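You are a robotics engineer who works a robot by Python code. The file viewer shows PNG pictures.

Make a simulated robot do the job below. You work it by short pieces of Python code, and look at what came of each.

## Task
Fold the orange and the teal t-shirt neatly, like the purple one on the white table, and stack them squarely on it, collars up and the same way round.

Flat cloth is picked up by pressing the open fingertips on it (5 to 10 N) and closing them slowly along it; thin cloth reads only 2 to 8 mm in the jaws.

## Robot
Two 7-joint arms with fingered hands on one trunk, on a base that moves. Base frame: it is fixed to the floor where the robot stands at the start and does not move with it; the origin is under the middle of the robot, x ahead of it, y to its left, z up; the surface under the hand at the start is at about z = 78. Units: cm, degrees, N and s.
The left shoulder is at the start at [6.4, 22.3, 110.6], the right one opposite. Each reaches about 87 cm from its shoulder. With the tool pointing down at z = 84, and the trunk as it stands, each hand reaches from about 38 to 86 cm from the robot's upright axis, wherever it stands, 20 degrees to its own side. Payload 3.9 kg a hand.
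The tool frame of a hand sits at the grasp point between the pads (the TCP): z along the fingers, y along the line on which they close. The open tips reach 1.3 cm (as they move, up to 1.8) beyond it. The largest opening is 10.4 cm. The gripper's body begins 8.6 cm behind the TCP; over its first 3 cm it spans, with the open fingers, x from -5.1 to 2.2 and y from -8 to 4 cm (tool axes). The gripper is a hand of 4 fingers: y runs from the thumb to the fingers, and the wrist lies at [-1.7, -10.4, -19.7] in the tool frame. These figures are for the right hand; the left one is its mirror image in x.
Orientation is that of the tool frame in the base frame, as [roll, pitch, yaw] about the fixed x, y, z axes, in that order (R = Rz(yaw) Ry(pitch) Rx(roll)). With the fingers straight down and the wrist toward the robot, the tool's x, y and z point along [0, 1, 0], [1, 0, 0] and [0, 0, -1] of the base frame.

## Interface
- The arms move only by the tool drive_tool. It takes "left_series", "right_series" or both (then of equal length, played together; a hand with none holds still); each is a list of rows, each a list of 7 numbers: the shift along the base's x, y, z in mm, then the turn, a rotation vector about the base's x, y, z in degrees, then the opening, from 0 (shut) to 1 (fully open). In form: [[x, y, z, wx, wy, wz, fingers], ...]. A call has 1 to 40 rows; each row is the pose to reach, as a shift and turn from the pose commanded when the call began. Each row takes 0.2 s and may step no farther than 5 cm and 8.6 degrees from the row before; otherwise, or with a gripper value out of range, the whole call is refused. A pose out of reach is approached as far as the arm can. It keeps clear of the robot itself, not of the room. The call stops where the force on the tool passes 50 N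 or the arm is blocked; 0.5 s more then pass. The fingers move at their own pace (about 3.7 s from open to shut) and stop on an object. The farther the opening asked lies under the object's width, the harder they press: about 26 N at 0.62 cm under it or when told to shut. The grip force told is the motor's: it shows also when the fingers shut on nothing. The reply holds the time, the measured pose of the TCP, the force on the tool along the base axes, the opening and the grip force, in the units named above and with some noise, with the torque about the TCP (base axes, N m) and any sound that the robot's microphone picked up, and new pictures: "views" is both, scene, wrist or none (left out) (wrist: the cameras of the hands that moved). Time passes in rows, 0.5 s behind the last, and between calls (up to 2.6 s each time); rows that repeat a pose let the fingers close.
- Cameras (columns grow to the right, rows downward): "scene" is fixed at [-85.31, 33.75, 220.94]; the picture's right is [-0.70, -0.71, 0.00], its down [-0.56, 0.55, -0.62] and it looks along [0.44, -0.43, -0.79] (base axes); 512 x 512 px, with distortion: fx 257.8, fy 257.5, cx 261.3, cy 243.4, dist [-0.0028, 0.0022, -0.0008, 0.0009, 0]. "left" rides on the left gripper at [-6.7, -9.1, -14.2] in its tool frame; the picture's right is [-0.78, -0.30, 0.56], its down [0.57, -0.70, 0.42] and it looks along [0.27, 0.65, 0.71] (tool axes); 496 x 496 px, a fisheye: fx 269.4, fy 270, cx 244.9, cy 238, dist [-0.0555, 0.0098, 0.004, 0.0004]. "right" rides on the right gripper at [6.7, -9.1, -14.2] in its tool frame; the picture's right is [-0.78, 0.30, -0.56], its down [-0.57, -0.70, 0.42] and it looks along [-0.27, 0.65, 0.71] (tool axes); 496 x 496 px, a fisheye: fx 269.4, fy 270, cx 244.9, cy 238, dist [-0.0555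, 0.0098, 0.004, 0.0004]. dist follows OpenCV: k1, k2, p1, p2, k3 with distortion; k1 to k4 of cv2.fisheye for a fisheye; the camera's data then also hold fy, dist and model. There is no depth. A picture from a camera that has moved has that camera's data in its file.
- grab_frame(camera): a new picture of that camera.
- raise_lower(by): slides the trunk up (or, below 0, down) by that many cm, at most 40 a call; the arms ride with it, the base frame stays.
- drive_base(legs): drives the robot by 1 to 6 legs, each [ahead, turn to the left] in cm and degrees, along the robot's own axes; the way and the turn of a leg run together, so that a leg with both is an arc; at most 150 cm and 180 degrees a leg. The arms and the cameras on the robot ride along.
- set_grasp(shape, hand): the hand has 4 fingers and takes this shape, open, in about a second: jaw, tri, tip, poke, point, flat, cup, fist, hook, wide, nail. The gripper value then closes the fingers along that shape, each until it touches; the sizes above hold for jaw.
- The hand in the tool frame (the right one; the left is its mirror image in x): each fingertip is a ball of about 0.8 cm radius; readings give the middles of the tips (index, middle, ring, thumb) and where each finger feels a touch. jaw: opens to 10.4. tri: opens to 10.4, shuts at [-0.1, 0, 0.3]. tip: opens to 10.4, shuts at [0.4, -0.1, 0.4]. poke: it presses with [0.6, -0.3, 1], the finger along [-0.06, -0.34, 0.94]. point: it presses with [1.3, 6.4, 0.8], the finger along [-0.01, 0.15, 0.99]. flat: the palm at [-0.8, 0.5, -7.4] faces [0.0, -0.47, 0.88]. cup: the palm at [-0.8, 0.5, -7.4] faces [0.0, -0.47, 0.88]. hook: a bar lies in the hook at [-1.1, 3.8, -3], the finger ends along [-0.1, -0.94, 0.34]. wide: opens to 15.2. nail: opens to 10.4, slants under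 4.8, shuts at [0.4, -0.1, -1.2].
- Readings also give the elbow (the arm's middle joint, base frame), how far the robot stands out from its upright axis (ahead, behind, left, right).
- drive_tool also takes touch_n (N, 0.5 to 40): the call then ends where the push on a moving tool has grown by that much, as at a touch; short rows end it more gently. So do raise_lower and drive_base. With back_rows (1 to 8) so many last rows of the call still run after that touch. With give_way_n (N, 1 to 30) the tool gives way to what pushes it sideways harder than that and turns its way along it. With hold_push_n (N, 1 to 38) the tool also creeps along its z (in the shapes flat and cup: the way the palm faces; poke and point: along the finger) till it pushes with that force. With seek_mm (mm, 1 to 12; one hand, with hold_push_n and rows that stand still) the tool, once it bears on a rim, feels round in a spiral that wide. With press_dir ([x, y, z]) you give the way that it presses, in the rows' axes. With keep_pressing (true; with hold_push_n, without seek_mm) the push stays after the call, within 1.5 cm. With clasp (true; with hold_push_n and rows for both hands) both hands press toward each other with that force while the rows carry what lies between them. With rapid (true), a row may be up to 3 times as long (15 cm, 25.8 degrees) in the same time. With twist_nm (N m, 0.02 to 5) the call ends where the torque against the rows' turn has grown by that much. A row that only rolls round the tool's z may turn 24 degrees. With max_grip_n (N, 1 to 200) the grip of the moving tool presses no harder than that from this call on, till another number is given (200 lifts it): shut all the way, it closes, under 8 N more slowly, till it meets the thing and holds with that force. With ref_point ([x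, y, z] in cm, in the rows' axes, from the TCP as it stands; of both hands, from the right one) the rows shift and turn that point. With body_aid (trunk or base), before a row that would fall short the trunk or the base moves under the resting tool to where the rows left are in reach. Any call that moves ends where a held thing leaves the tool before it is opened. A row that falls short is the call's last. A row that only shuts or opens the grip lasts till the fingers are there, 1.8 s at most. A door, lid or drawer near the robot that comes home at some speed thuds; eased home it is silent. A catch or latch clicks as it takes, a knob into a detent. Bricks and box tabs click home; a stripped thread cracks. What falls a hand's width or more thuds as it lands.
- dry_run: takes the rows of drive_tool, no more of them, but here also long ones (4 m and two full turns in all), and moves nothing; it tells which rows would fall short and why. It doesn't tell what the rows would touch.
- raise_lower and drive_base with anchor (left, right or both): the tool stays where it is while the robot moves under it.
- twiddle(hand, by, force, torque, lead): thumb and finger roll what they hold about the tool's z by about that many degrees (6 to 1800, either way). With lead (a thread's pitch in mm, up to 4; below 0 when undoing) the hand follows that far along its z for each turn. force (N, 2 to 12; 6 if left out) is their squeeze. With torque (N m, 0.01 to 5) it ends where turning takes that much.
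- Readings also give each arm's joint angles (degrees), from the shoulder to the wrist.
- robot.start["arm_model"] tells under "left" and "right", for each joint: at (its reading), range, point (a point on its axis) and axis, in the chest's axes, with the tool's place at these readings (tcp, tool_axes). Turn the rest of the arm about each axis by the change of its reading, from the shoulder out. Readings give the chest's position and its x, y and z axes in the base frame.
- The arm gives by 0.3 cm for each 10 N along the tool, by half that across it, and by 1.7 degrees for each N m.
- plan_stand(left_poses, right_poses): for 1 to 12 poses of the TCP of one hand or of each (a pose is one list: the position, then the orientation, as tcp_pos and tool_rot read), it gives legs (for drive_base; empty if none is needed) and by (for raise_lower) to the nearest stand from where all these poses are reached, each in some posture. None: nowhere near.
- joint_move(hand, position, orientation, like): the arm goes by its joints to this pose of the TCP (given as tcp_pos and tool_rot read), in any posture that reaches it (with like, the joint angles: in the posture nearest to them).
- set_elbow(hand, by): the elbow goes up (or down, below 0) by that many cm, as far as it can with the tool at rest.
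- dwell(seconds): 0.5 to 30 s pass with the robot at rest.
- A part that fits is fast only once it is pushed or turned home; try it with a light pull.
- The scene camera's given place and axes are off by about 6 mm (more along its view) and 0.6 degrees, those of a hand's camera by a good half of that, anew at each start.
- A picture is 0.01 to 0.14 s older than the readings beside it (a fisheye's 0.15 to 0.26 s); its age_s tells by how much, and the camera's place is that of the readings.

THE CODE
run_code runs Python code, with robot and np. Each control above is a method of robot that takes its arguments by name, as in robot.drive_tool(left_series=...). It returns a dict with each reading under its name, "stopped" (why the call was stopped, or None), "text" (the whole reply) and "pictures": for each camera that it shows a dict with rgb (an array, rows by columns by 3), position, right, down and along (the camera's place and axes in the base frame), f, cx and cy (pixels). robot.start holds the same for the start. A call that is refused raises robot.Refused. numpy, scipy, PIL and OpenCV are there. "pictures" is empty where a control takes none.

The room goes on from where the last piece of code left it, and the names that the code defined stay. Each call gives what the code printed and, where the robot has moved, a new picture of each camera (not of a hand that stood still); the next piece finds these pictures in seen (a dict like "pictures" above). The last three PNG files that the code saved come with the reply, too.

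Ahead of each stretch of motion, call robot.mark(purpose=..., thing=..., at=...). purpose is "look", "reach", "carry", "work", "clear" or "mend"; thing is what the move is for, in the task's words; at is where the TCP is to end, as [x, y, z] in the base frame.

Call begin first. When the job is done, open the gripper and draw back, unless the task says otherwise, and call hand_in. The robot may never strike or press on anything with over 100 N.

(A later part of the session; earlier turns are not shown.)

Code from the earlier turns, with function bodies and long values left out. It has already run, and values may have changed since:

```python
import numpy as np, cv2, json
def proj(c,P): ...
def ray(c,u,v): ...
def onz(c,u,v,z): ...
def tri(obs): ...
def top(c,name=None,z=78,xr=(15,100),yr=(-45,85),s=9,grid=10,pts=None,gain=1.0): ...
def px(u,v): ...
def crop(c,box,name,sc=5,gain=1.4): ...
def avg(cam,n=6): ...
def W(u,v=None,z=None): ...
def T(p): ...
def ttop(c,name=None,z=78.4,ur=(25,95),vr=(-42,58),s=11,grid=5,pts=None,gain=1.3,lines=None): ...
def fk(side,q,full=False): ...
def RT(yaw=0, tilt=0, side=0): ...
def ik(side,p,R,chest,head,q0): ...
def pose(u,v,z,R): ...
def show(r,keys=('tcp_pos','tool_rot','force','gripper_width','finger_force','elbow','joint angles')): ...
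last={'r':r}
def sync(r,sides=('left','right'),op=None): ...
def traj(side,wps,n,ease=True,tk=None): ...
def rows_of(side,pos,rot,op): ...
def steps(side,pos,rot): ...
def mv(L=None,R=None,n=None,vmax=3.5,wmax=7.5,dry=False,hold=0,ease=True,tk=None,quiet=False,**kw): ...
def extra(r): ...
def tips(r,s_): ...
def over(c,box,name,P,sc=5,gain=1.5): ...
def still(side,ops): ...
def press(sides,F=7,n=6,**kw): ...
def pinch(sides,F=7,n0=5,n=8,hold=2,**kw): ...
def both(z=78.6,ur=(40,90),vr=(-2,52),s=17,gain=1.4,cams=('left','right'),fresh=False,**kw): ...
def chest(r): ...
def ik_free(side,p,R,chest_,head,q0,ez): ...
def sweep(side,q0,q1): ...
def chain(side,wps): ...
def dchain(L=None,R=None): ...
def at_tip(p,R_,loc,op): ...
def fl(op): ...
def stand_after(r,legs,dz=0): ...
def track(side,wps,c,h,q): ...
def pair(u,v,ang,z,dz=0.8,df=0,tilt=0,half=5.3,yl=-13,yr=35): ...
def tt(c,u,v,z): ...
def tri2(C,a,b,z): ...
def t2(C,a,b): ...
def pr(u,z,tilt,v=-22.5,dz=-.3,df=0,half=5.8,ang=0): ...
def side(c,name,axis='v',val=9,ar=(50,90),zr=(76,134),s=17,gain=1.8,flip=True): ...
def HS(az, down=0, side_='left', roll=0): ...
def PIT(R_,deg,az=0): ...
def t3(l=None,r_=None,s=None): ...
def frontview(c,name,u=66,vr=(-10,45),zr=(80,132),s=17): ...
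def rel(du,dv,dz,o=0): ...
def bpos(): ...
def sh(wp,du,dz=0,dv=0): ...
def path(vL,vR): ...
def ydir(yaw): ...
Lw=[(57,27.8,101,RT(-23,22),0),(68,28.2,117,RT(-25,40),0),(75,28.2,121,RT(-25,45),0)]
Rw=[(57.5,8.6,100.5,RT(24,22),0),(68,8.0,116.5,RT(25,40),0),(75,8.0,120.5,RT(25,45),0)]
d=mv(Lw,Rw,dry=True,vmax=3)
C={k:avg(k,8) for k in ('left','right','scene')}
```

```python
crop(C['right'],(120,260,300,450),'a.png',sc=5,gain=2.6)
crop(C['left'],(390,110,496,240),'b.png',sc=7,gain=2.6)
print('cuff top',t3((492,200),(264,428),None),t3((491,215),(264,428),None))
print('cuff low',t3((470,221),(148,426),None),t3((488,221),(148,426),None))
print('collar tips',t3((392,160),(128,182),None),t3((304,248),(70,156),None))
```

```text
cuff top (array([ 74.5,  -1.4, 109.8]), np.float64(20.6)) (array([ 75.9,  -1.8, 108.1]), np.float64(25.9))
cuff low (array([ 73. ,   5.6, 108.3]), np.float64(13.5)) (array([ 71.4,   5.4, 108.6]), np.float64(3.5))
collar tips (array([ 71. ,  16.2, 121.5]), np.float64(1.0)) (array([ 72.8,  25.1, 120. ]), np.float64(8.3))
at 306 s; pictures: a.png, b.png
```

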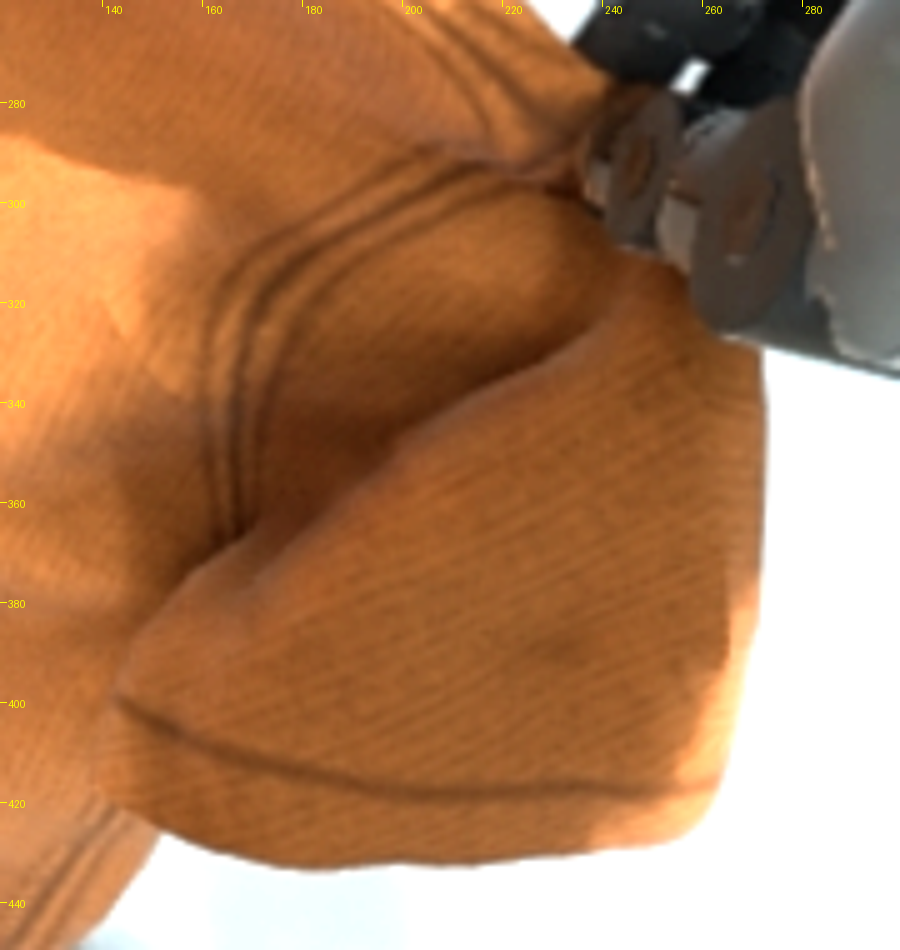

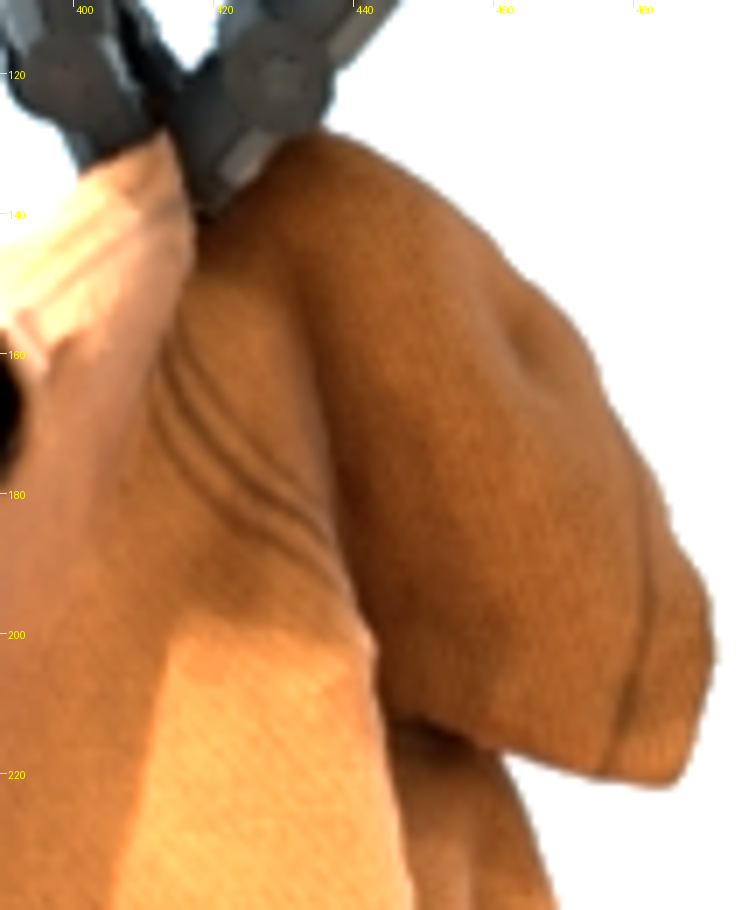

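```python
def two(u,vc,z,t,half=11.5,o=0,yl=-24,yr=24): return (u,vc+half,z+0.5,RT(yl,t),o),(u,vc-half,z,RT(yr,t),o)
wp=[two(79,17,114.5,45),two(75,15.5,111,40),two(66,13,103.5,30),two(57,12.5,94,20),two(50,15.5,86.5,10),two(45,18,81.5,3),two(44,18,80.0,0)]
Lw=[w[0] for w in wp];Rw=[w[1] for w in wp]
d=mv(Lw,Rw,dry=True,vmax=2.6)
if 'every row' in d['text']:
    robot.mark(purpose="mend",thing="orange t-shirt",at=list(W(44,29.5,80.5)))
    r=mv(Lw,Rw,vmax=2.6)
    C=both(z=78.8,ur=(34,88),vr=(-10,44),s=18)
```

```text
rows 40 [[3.1, 2.2], [3.1, 2.2]] every row is in reach
left fingertips at the last pose, as now bent (base frame): [[36.1, 38.8, 80.2], [36.0, 40.7, 80.3], [35.9, 42.7, 80.6], [34.7, 39.6, 80.6]]
right fingertips at the last pose, as now bent (base frame): [[41.0, 18.7, 79.7], [42.2, 17.3, 79.7], [43.0, 15.5, 80.0], [40.7, 17.4, 80.0]]
t 314.4 stopped: None base [-0.37, 13.65, 15.1] chest [-0.38, 13.72, 117.47]
left T [43.99 29.48 80.62] rot [179.9, -0.1, 80.8] F [0.5, -1.2, 0.2] w 0.46 ff 26.2 elb [ 8. 57. 98.] q [-8.7, 51.6, -34.3, 137.7, 15.6, -62.0, 31.7]
right T [43.97  6.5  80.03] rot [179.9, 0.0, 128.7] F [-0.3, 1.6, 0.4] w 0.41 ff 25.9 elb [ 13. -26.  94.] q [1.9, 40.6, -49.7, 132.9, 3.1, -70.7, 40.9]
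at 314 s; pictures: scene, right, left, a.png, b.png
```

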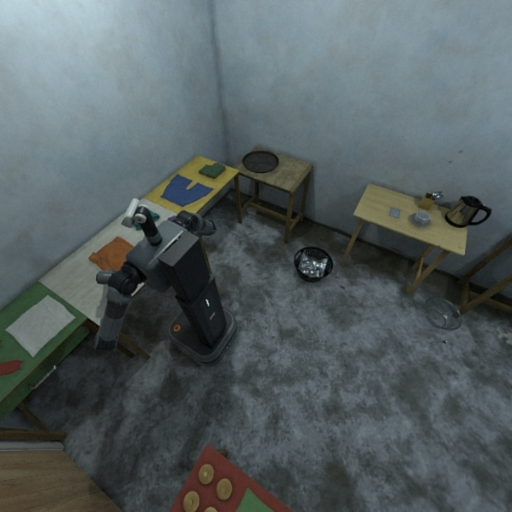

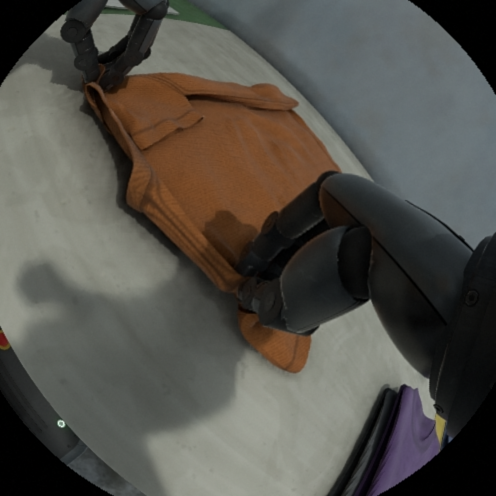

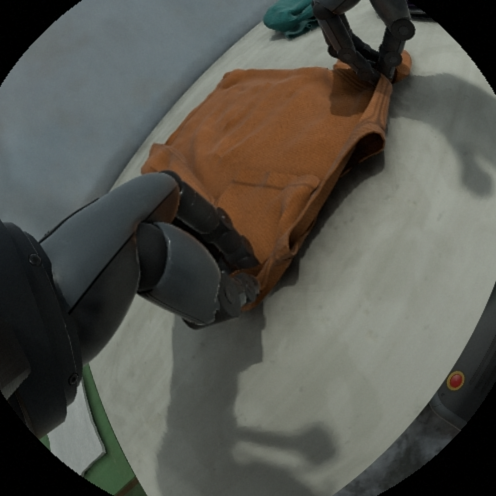

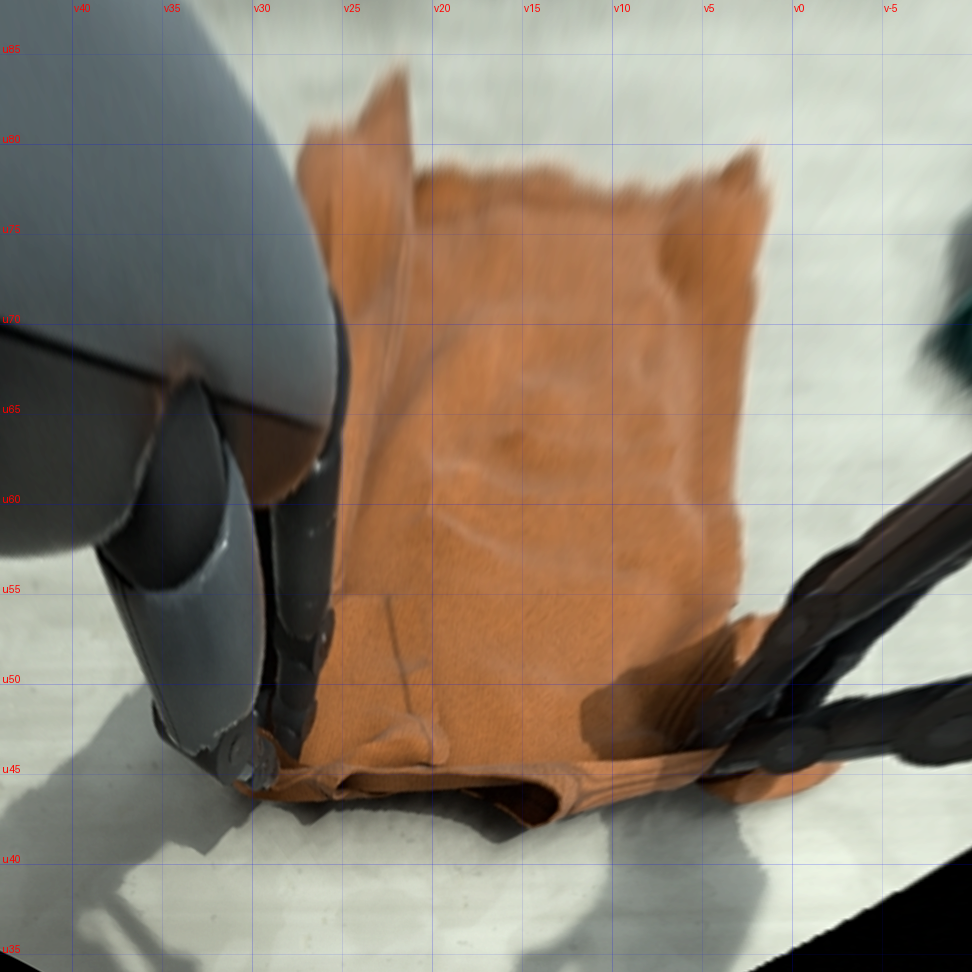

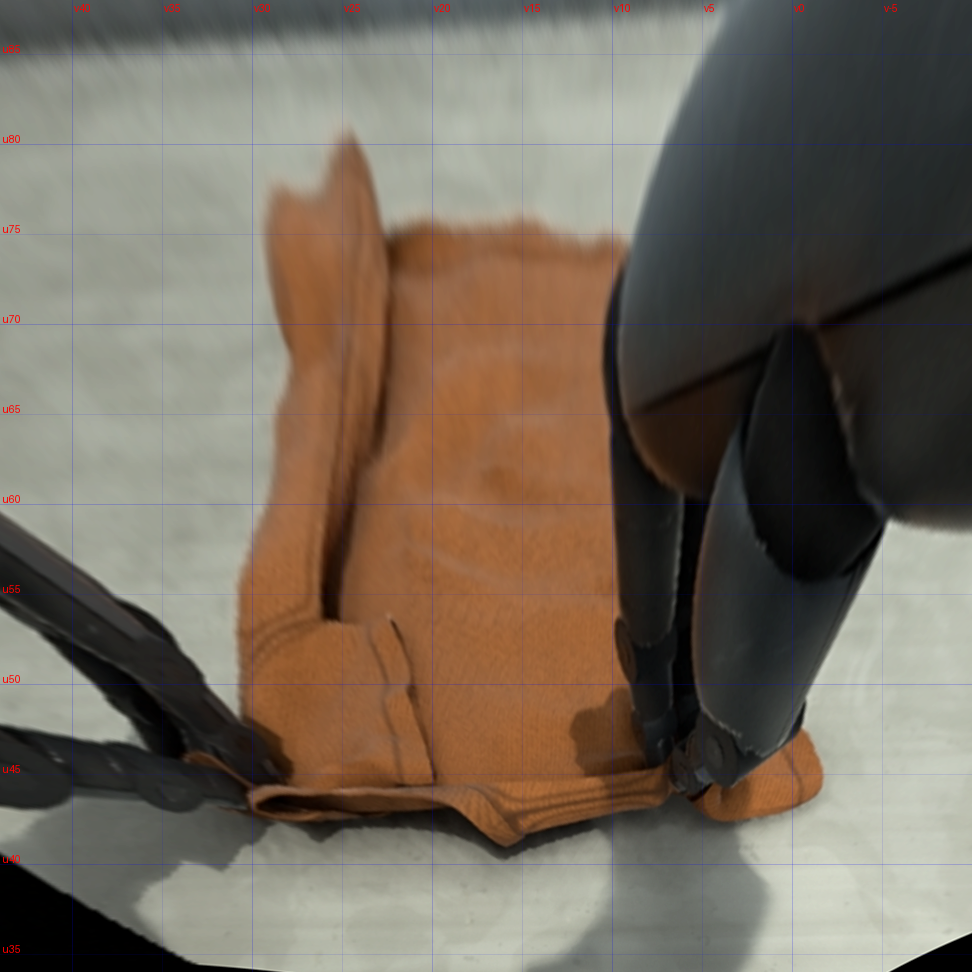

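```python
robot.mark(purpose="clear",thing="orange t-shirt",at=list(W(56,32,96)))
a=np.array([44,29.5])-1.5*ydir(-24);b=np.array([44,6.5])-1.5*ydir(24)
r=mv([(43.8,29.5,80.2,RT(-24,0),0.8),(a[0],a[1],80.1,RT(-24,0),3.4)],[(43.8,6.5,79.45,RT(24,0),0.8),(b[0],b[1],79.35,RT(24,0),3.4)],n=8,hold=1)
Lw=[(a[0],a[1],86,RT(-24,0),3.4),(50,32,94,RT(-30,-8),3.0),(55,33,97,RT(-35,-12),3.0)]
Rw=[(b[0],b[1],85.5,RT(24,0),3.4),(49,2,94,RT(30,-8),3.0),(54,-1,97,RT(35,-12),3.0)]
d=mv(Lw,Rw,dry=True)
if 'every row' in d['text']:
    r=mv(Lw,Rw)
    C=both(z=78.8,ur=(34,88),vr=(-10,44),s=18)
```

```text
t 316.5 stopped: None base [-0.37, 13.65, 15.1] chest [-0.39, 13.72, 117.47]
left T [42.6  30.1  80.22] rot [179.9, -0.1, 80.8] F [-0.1, -0.3, 0.6] w 3.25 ff 0.1 elb [ 7. 58. 99.] q [-12.4, 52.9, -33.5, 139.1, 14.2, -60.1, 31.7]
right T [42.57  5.9  79.38] rot [179.9, 0.0, 128.7] F [-0.2, 0.3, 0.7] w 3.28 ff 0.1 elb [ 12. -27.  94.] q [-1.1, 42.1, -50.0, 134.2, 1.1, -69.1, 41.2]
rows 15 [[3.4, 2.5], [3.5, 2.5]] every row is in reach
left fingertips at the last pose, as now bent (base frame): [[46.6, 44.4, 96.2], [47.2, 46.3, 96.2], [48.0, 48.2, 96.6], [42.3, 46.9, 97.3]]
right fingertips at the last pose, as now bent (base frame): [[53.2, 15.2, 96.1], [54.8, 14.0, 96.2], [56.4, 12.7, 96.5], [50.8, 11.0, 97.2]]
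t 320.2 stopped: None base [-0.37, 13.65, 15.1] chest [-0.36, 13.74, 117.56]
left T [55.02 32.94 97.12] rot [-168.0, -0.2, 69.8] F [0.1, -0.1, -0.2] w 3.02 ff 0.0 elb [26. 49. 97.] q [26.1, 32.0, -10.8, 121.8, 47.1, -107.0, 5.7]
right T [53.98 -1.04 97.  ] rot [-168.0, 0.0, 139.7] F [-0.2, 0.4, -0.1] w 3.16 ff 0.0 elb [ 27. -26. 101.] q [30.1, 43.2, -22.3, 125.9, 53.9, -98.5, 20.2]
at 320 s; pictures: scene, right, left, a.png, b.png
```

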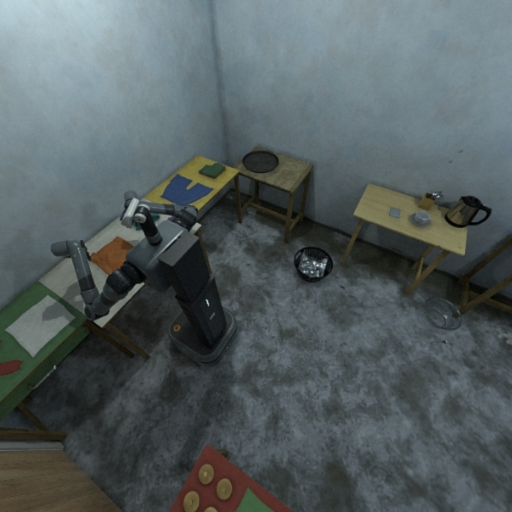

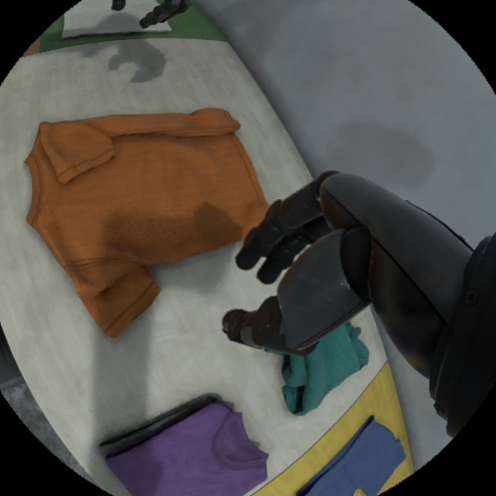

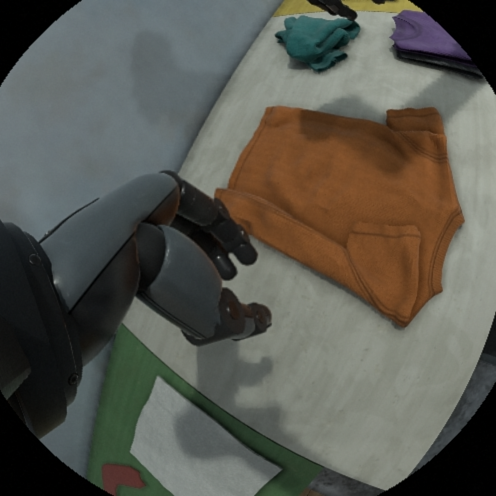

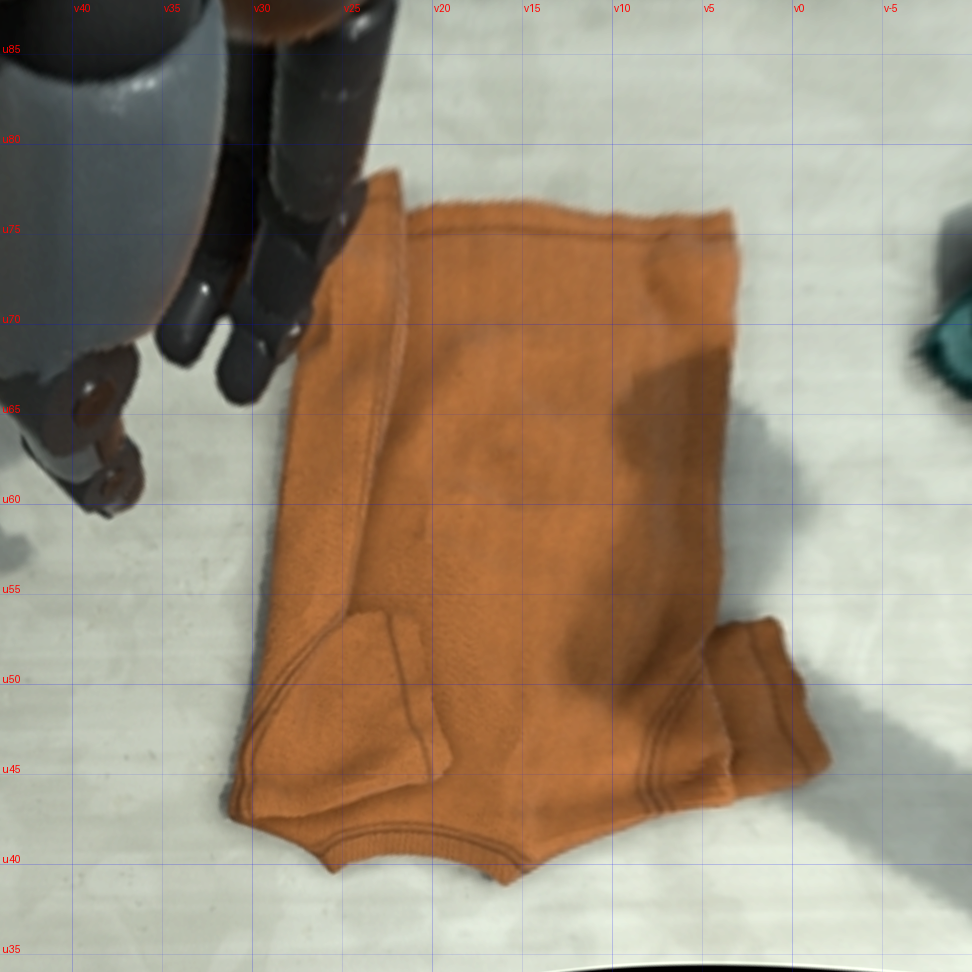

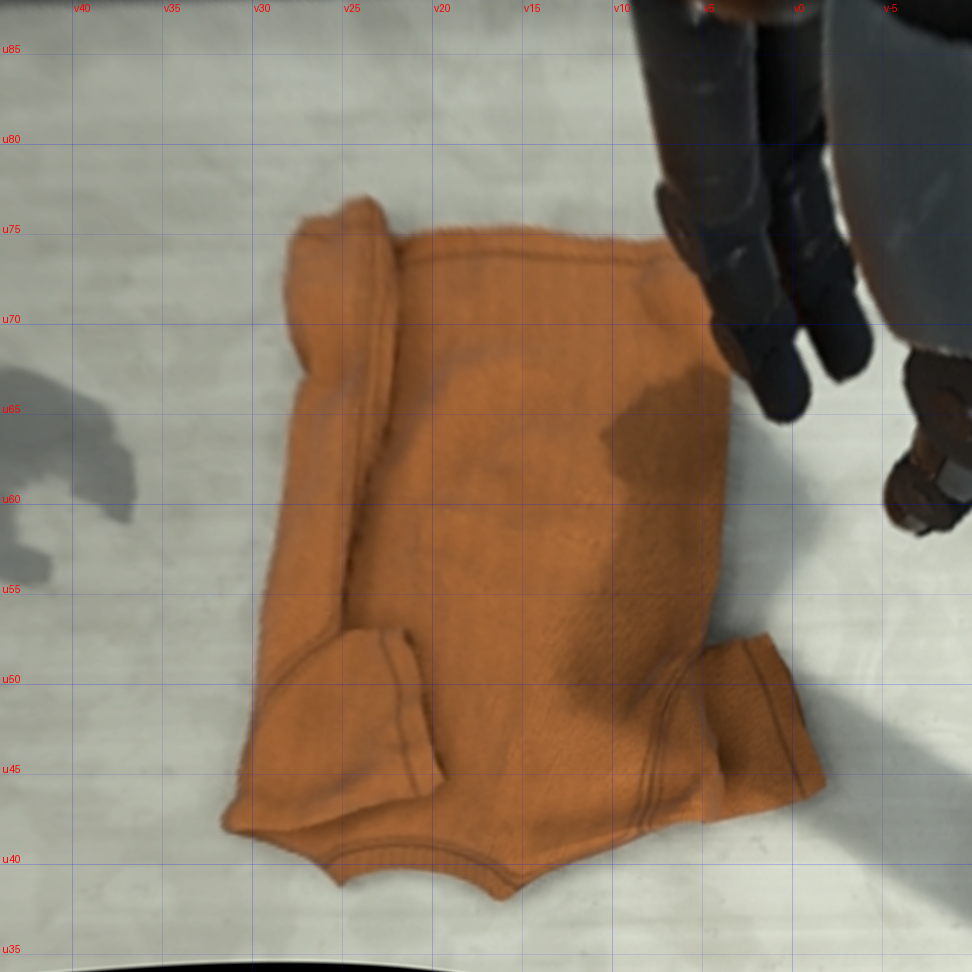

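```python
C={k:avg(k,6) for k in ('left','right')}
for nm,a,b in (('cuff top',(439,107),(112,337)),('cuff low',(388,110),(160,291)),('collar R',(464,219),(27,217)),('collar L',(441,290),(25,162)),('L sh',(404,326),(41,123)),('L hem',(216,191),(239,124))):
    print(nm,t2(C,a,b))
def arc(p0,p1,z0,z1,h,yaw,t1,k=(0.15,0.35,0.55,0.75,0.9,1.0)):
    out=[]
    for s in k:
        th=np.pi*s;f=(1-np.cos(th))/2
        p=np.array(p0)+(np.array(p1)-np.array(p0))*f
        out.append((p[0],p[1],z0+(z1-z0)*f+h*np.sin(th),RT(yaw,t1*f),0))
    return out
cL0,cL1=(47,0.4),(49.2,25.6);hR0,hR1=(73.8,5.1),(74.7,15.7)
Lw=[(47,10,90,RT(-70,0),2.7),(cL0[0],cL0[1],79.7,RT(-92,0),2.7)]+arc(cL0,cL1,79.7,81.5,10.5,-92,22)
Rw=[(68,3,90,RT(65,0),2.7),(hR0[0],hR0[1],79.1,RT(87,0),2.7)]+arc(hR0,hR1,79.1,80.5,4.5,87,-22)
for du in (0,-5,-8,-11):
  for dz in (0,7):
    print(du,dz,end=' ');dchain(sh(Lw,du,dz),sh(Rw,du,dz))
```

```text
cuff top (array([44.6, -1.6, 79.7]), np.float64(1.6))
cuff low (array([53. ,  1.2, 79. ]), np.float64(2.8))
collar R (array([38.7, 16.1, 79.6]), np.float64(2.1))
collar L (array([39.2, 25.4, 78.1]), np.float64(2.1))
L sh (array([42.4, 31.2, 79.1]), np.float64(2.0))
L hem (array([76.1, 22.9, 80.4]), np.float64(2.7))
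0 0 ['right hand would fall short: row 2, 3, 4, 5, 6, 7, 8 (row 2: the arm is stretched; short by 1.5 cm and 3.0 degrees; no clear posture reaches the last pose from here; it does with the base 10.0 cm ahead and 0.0 to the left and the trunk moved by -15.0; with body_aid the robot looks for a place from which the rows are in reach)']
0 7 ['right hand would fall short: row 5, 6, 7, 8 (row 5: the arm is stretched; short by 1.5 cm and 3.0 degrees; no clear posture reaches the last pose from here; it does with the base 10.0 cm ahead and 0.0 to the left; it does with the tool turned by [6.0, -27.0, 11.0] degrees about the base axes; with body_aid the robot looks for a place from which the rows are in reach)']
-5 0 ['right hand would fall short: row 8 (row 8: the arm is stretched; short by 1.1 cm and 0.0 degrees; the last pose is in reach with the trunk moved by -5.0 cm; with body_aid the robot looks for a place from which the rows are in reach)']
-5 7 ['every row is in reach']
-8 0 ['every row is in reach']
-8 7 ['every row is in reach']
-11 0 ['every row is in reach']
-11 7 ['left hand would fall short: row 5, 6 (row 5: joint 4, 6 at its end (1 is at the shoulder); short by 1.0 cm and 1.0 degrees; another posture of the arm reaches the last pose; with body_aid the robot looks for a place from which the rows are in reach)']
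at 320 s; pictures: scene
```

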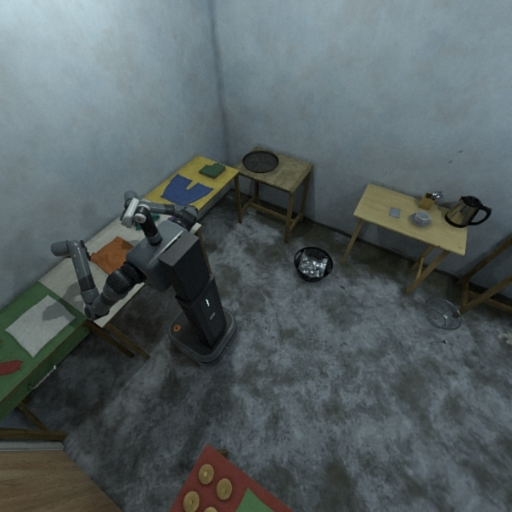

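```python
robot.mark(purpose="reach",thing="orange t-shirt right sleeve and hem corner",at=list(W(47,0.4,80)))
r=robot.drive_base(legs=[[8,0]]);last['r']=r;sync(r);print(bpos())
Lw=[(53,14,92,RT(-68,-4),2.7),(cL0[0],cL0[1],84,RT(-92,0),2.7)]
Rw=[(69,1,91,RT(65,-4),2.7),(hR0[0],hR0[1],83.3,RT(87,0),2.7)]
d=mv(Lw,Rw,dry=True)
if 'every row' in d['text']:
    r=mv(Lw,Rw)
    TP=[T(p) for s_ in ('left','right') for p in tips(r,s_)]
    C=both(z=78.8,ur=(36,84),vr=(-10,32),s=21,pts=TP)
```

```text
(array([11.7, 13.7]), np.float64(0.5), 117.52)
rows 15 [[3.5, 5.7], [1.6, 5.2]] every row is in reach
left fingertips at the last pose, as now bent (base frame): [[44.7, 10.0, 83.7], [46.7, 10.4, 83.7], [48.6, 10.9, 84.1], [44.6, 14.7, 83.8]]
right fingertips at the last pose, as now bent (base frame): [[68.4, 25.8, 83.0], [70.4, 26.3, 83.0], [72.3, 26.7, 83.4], [70.2, 21.5, 83.1]]
t 325.2 stopped: None base [7.77, 16.24, 15.4] chest [7.6, 15.95, 117.55]
left T [46.75  0.35 84.12] rot [179.9, 0.1, 12.8] F [0.0, 0.0, 0.2] w 2.78 ff 0.1 elb [34. 41. 94.] q [28.6, 17.9, -58.0, 118.8, 45.4, -76.7, -13.2]
right T [73.55  5.17 83.41] rot [179.8, -0.1, -168.1] F [-0.1, 0.1, 0.3] w 2.75 ff 0.1 elb [ 42. -18. 101.] q [43.7, 28.8, -30.9, 77.1, 76.0, -79.1, -53.5]
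at 325 s; pictures: scene, right, left, a.png, b.png
```

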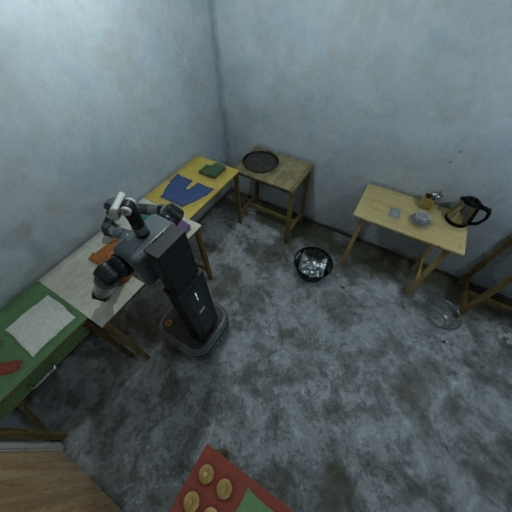

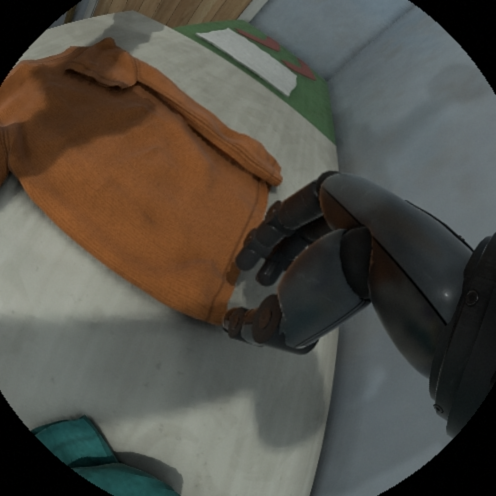

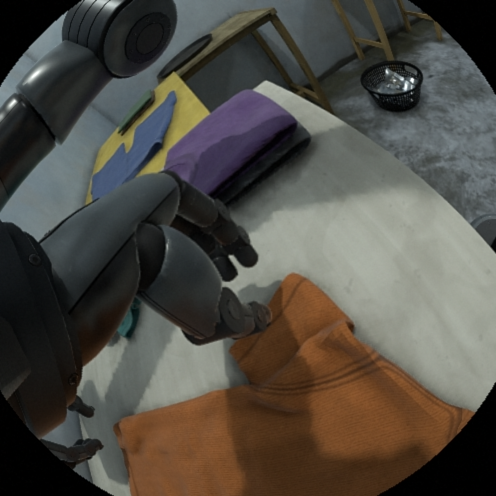

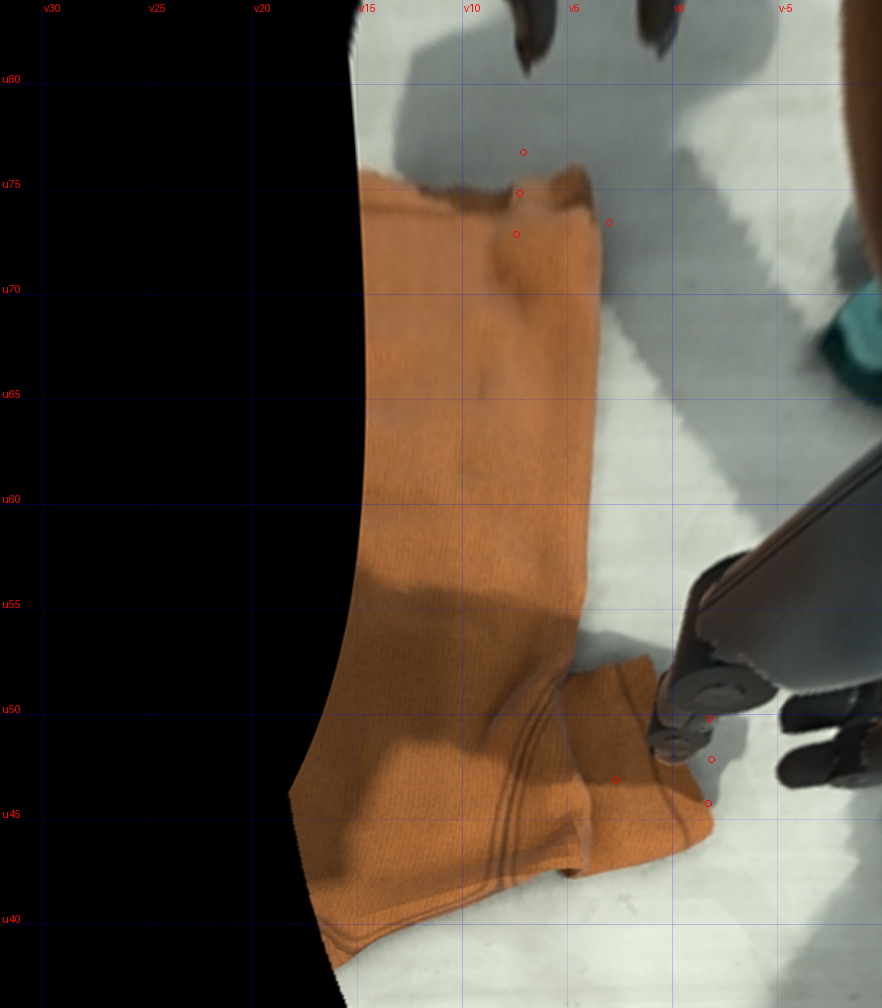

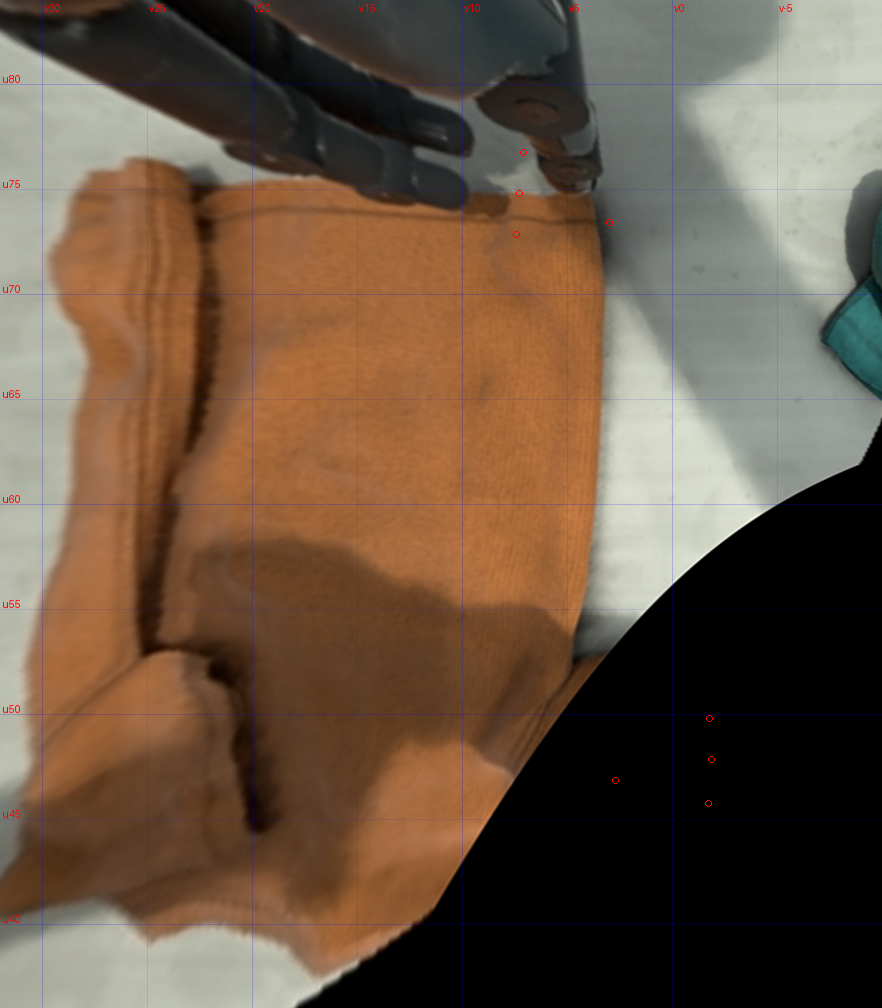

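```python
r=mv([(46.8,0.75,80.3,RT(-92,0),2.7)],[(72.6,5.2,79.6,RT(87,0),2.7)],n=4,quiet=True)
r=pinch(['left','right'],F=7);show(r)
l=T(r['left_tcp_pos']);q=T(r['right_tcp_pos'])
if min(r['left_gripper_width'],r['right_gripper_width'])>0.1:
    Lw=arc(l[:2],(48.9,25.6),l[2],82.6,10.5,-92,22)
    Rw=arc(q[:2],(73.5,15.4),q[2],81.2,4.5,87,-20)
    d=mv(Lw,Rw,dry=True,vmax=2.5)
    if 'every row' in d['text']:
        robot.mark(purpose="work",thing="orange t-shirt right side",at=list(W(48.9,25.6,82.6)))
        r=mv(Lw,Rw,vmax=2.5)
        TP=[T(p) for s_ in ('left','right') for p in tips(r,s_)]
        C=both(z=79.2,ur=(34,82),vr=(-4,38),s=21,pts=TP)
```

```text
t 330.7 stopped: None base [7.77, 16.24, 15.4] chest [7.46, 15.94, 117.56]
left T [46.51  0.73 79.5 ] rot [179.6, -0.1, 13.0] F [0.8, 0.8, 6.9] w 0.49 ff 25.9 elb [33. 42. 93.] q [25.5, 19.2, -60.9, 115.0, 43.1, -70.5, -16.7]
right T [72.38  5.34 79.11] rot [179.6, 0.1, -168.1] F [0.3, 0.7, 7.4] w 0.61 ff 26.2 elb [ 41. -18. 100.] q [40.2, 27.5, -32.4, 75.8, 74.4, -75.2, -56.4]
rows 25 [[2.5, 2.0], [1.0, 1.9]] every row is in reach
left fingertips at the last pose, as now bent (base frame): [[40.2, 36.3, 82.3], [42.0, 36.7, 82.3], [43.7, 37.5, 82.4], [40.7, 37.6, 82.2]]
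right fingertips at the last pose, as now bent (base frame): [[66.1, 34.4, 80.1], [68.0, 34.7, 80.1], [69.9, 34.9, 80.5], [67.1, 33.4, 80.8]]
t 336.5 stopped: None base [7.77, 16.24, 15.4] chest [7.61, 15.94, 117.56]
left T [48.92 25.61 82.25] rot [158.2, 0.1, 12.8] F [-0.2, 0.0, 0.0] w 0.29 ff 25.6 elb [18. 55. 96.] q [-5.4, 41.9, -12.2, 125.0, 92.4, -75.0, -63.2]
right T [73.5  15.27 80.72] rot [-160.0, -0.1, -168.2] F [-0.1, 0.0, 0.2] w 0.58 ff 26.6 elb [ 46.  -8. 104.] q [58.3, 12.0, -47.9, 59.7, 61.3, -79.5, -40.1]
at 336 s; pictures: scene, right, left, a.png, b.png
```

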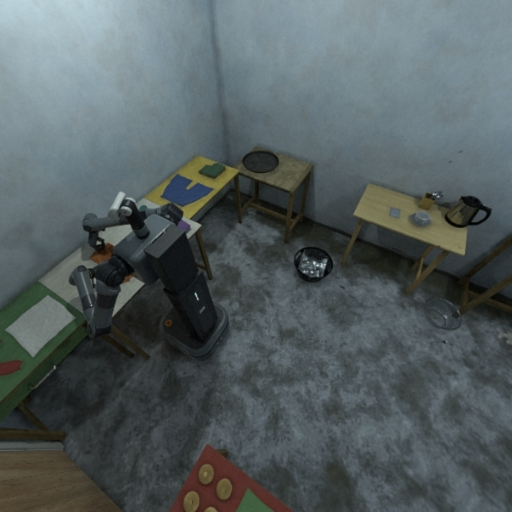

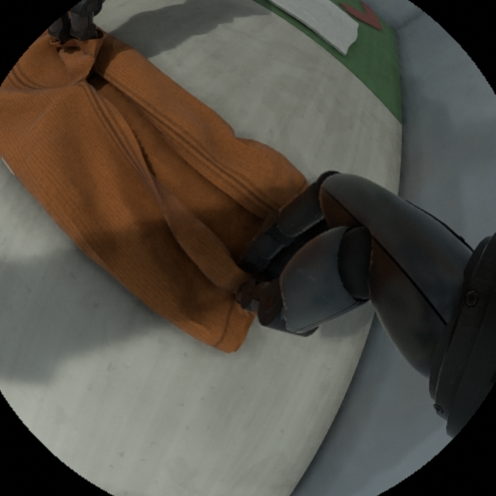

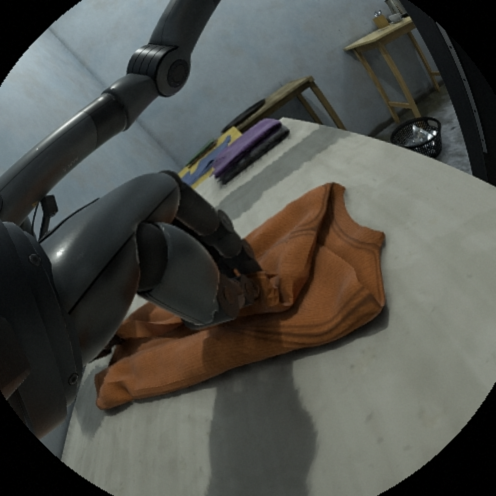

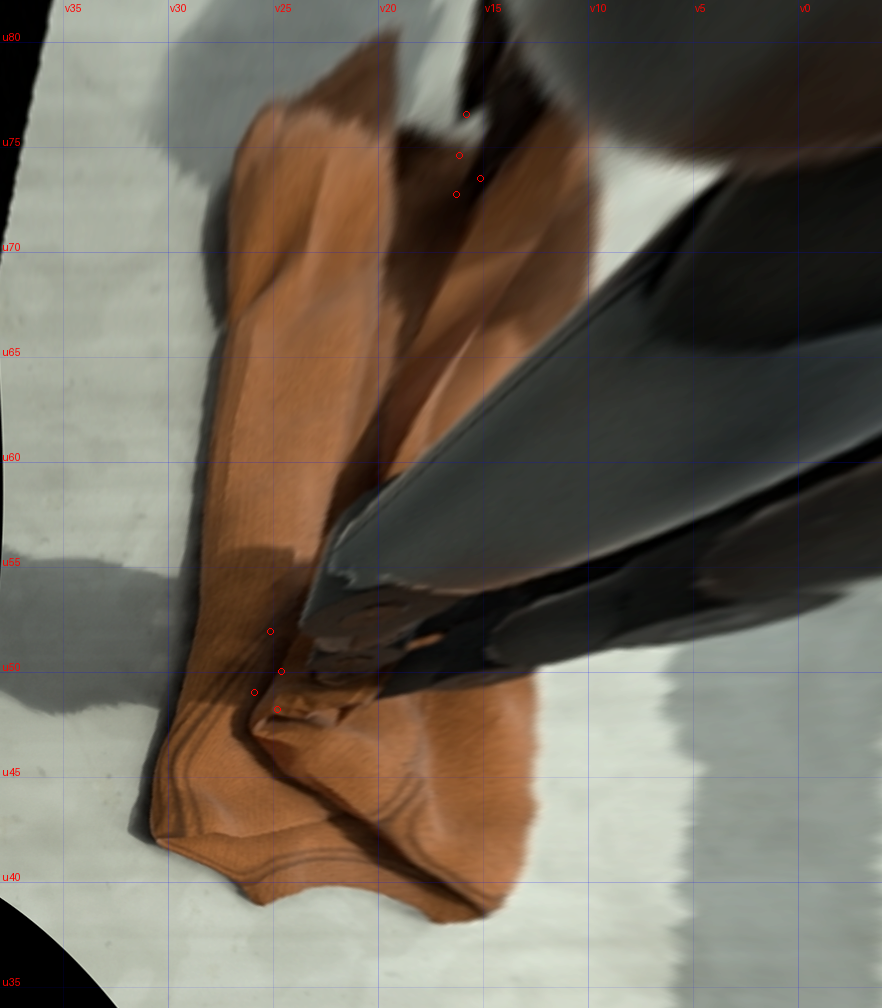

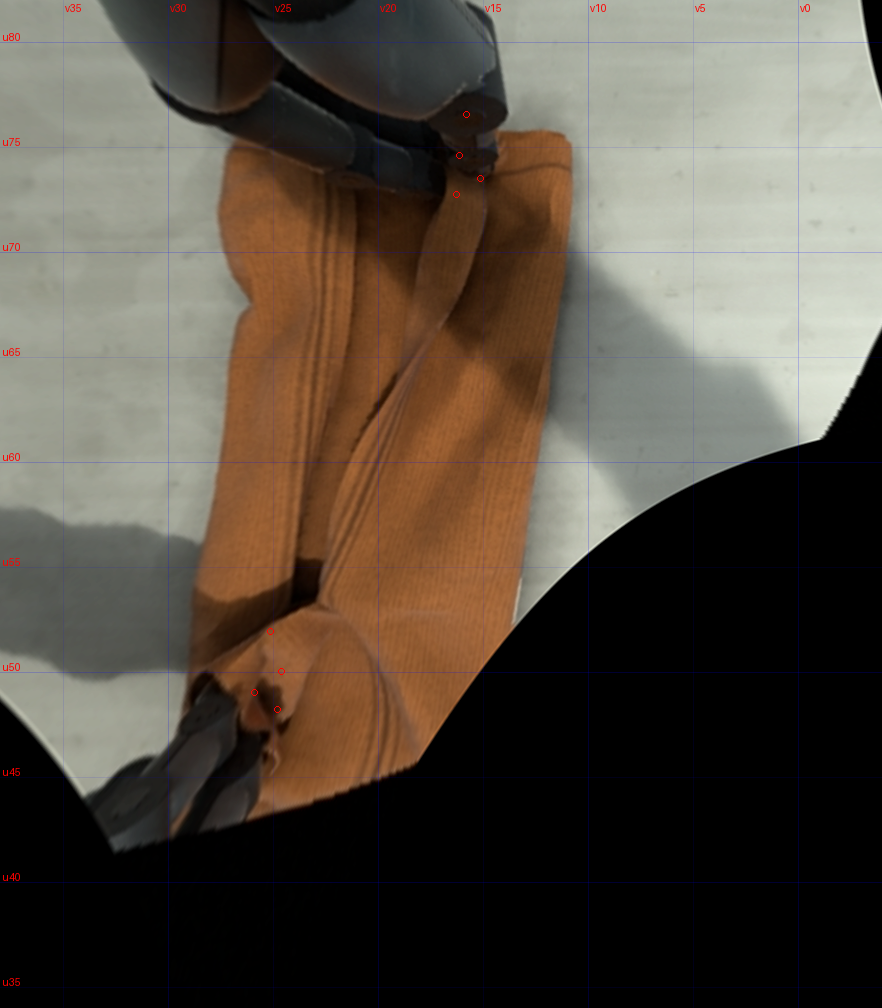

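```python
robot.mark(purpose="clear",thing="orange t-shirt",at=list(W(50,32,96)))
RL,RR=RT(-92,22),RT(87,-20)
r=mv([(48.4,24.0,81.5,RL,0),(48.4,24.9,81.7,RL,2.6)],[(73.5,15.1,80.5,RR,0),(73.5,15.9,80.6,RR,2.6)],n=8,quiet=True)
Lw=[(48.5,29.5,82.2,RL,2.6),(49,33,87,RT(-85,15),2.6),(52,34,96,RT(-45,-10),2.7)]
Rw=[(73.7,19.6,81.2,RR,2.6),(73,20,87,RT(80,-15),2.6),(56,3,96,RT(35,-10),2.7)]
d=mv(Lw,Rw,dry=True)
if 'every row' in d['text']:
    r=mv(Lw,Rw)
    C=both(z=79.2,ur=(34,82),vr=(-2,42),s=21)
```

```text
rows 26 [[1.1, 6.4], [3.4, 6.1]] every row is in reach
left fingertips at the last pose, as now bent (base frame): [[42.6, 44.7, 95.1], [43.7, 46.3, 95.0], [44.6, 48.1, 95.4], [39.7, 47.3, 95.8]]
right fingertips at the last pose, as now bent (base frame): [[53.9, 19.2, 94.8], [55.5, 17.9, 94.8], [57.0, 16.7, 95.1], [51.9, 15.4, 95.6]]
left resync, off by 15.32
right resync, off by 28.6
t 341.7 stopped: stopped in row 10 (left hand): the held thing left the tool; the commanded pose is now the measured one base [7.77, 16.24, 15.4] chest [7.6, 15.95, 117.56]
left T [48.52 29.37 81.82] rot [158.2, 0.1, 12.8] F [-0.1, -0.3, 0.3] w 2.15 ff 0.1 elb [17. 56. 96.] q [-8.3, 44.0, -7.3, 123.1, 97.0, -77.5, -67.9]
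right T [73.69 19.51 80.76] rot [-160.0, 0.0, -168.2] F [0.1, 0.1, -0.1] w 2.61 ff 0.1 elb [ 46.  -3. 106.] q [63.2, 4.8, -49.0, 49.6, 61.5, -76.8, -40.4]
at 342 s; pictures: scene, right, left, a.png, b.png
```

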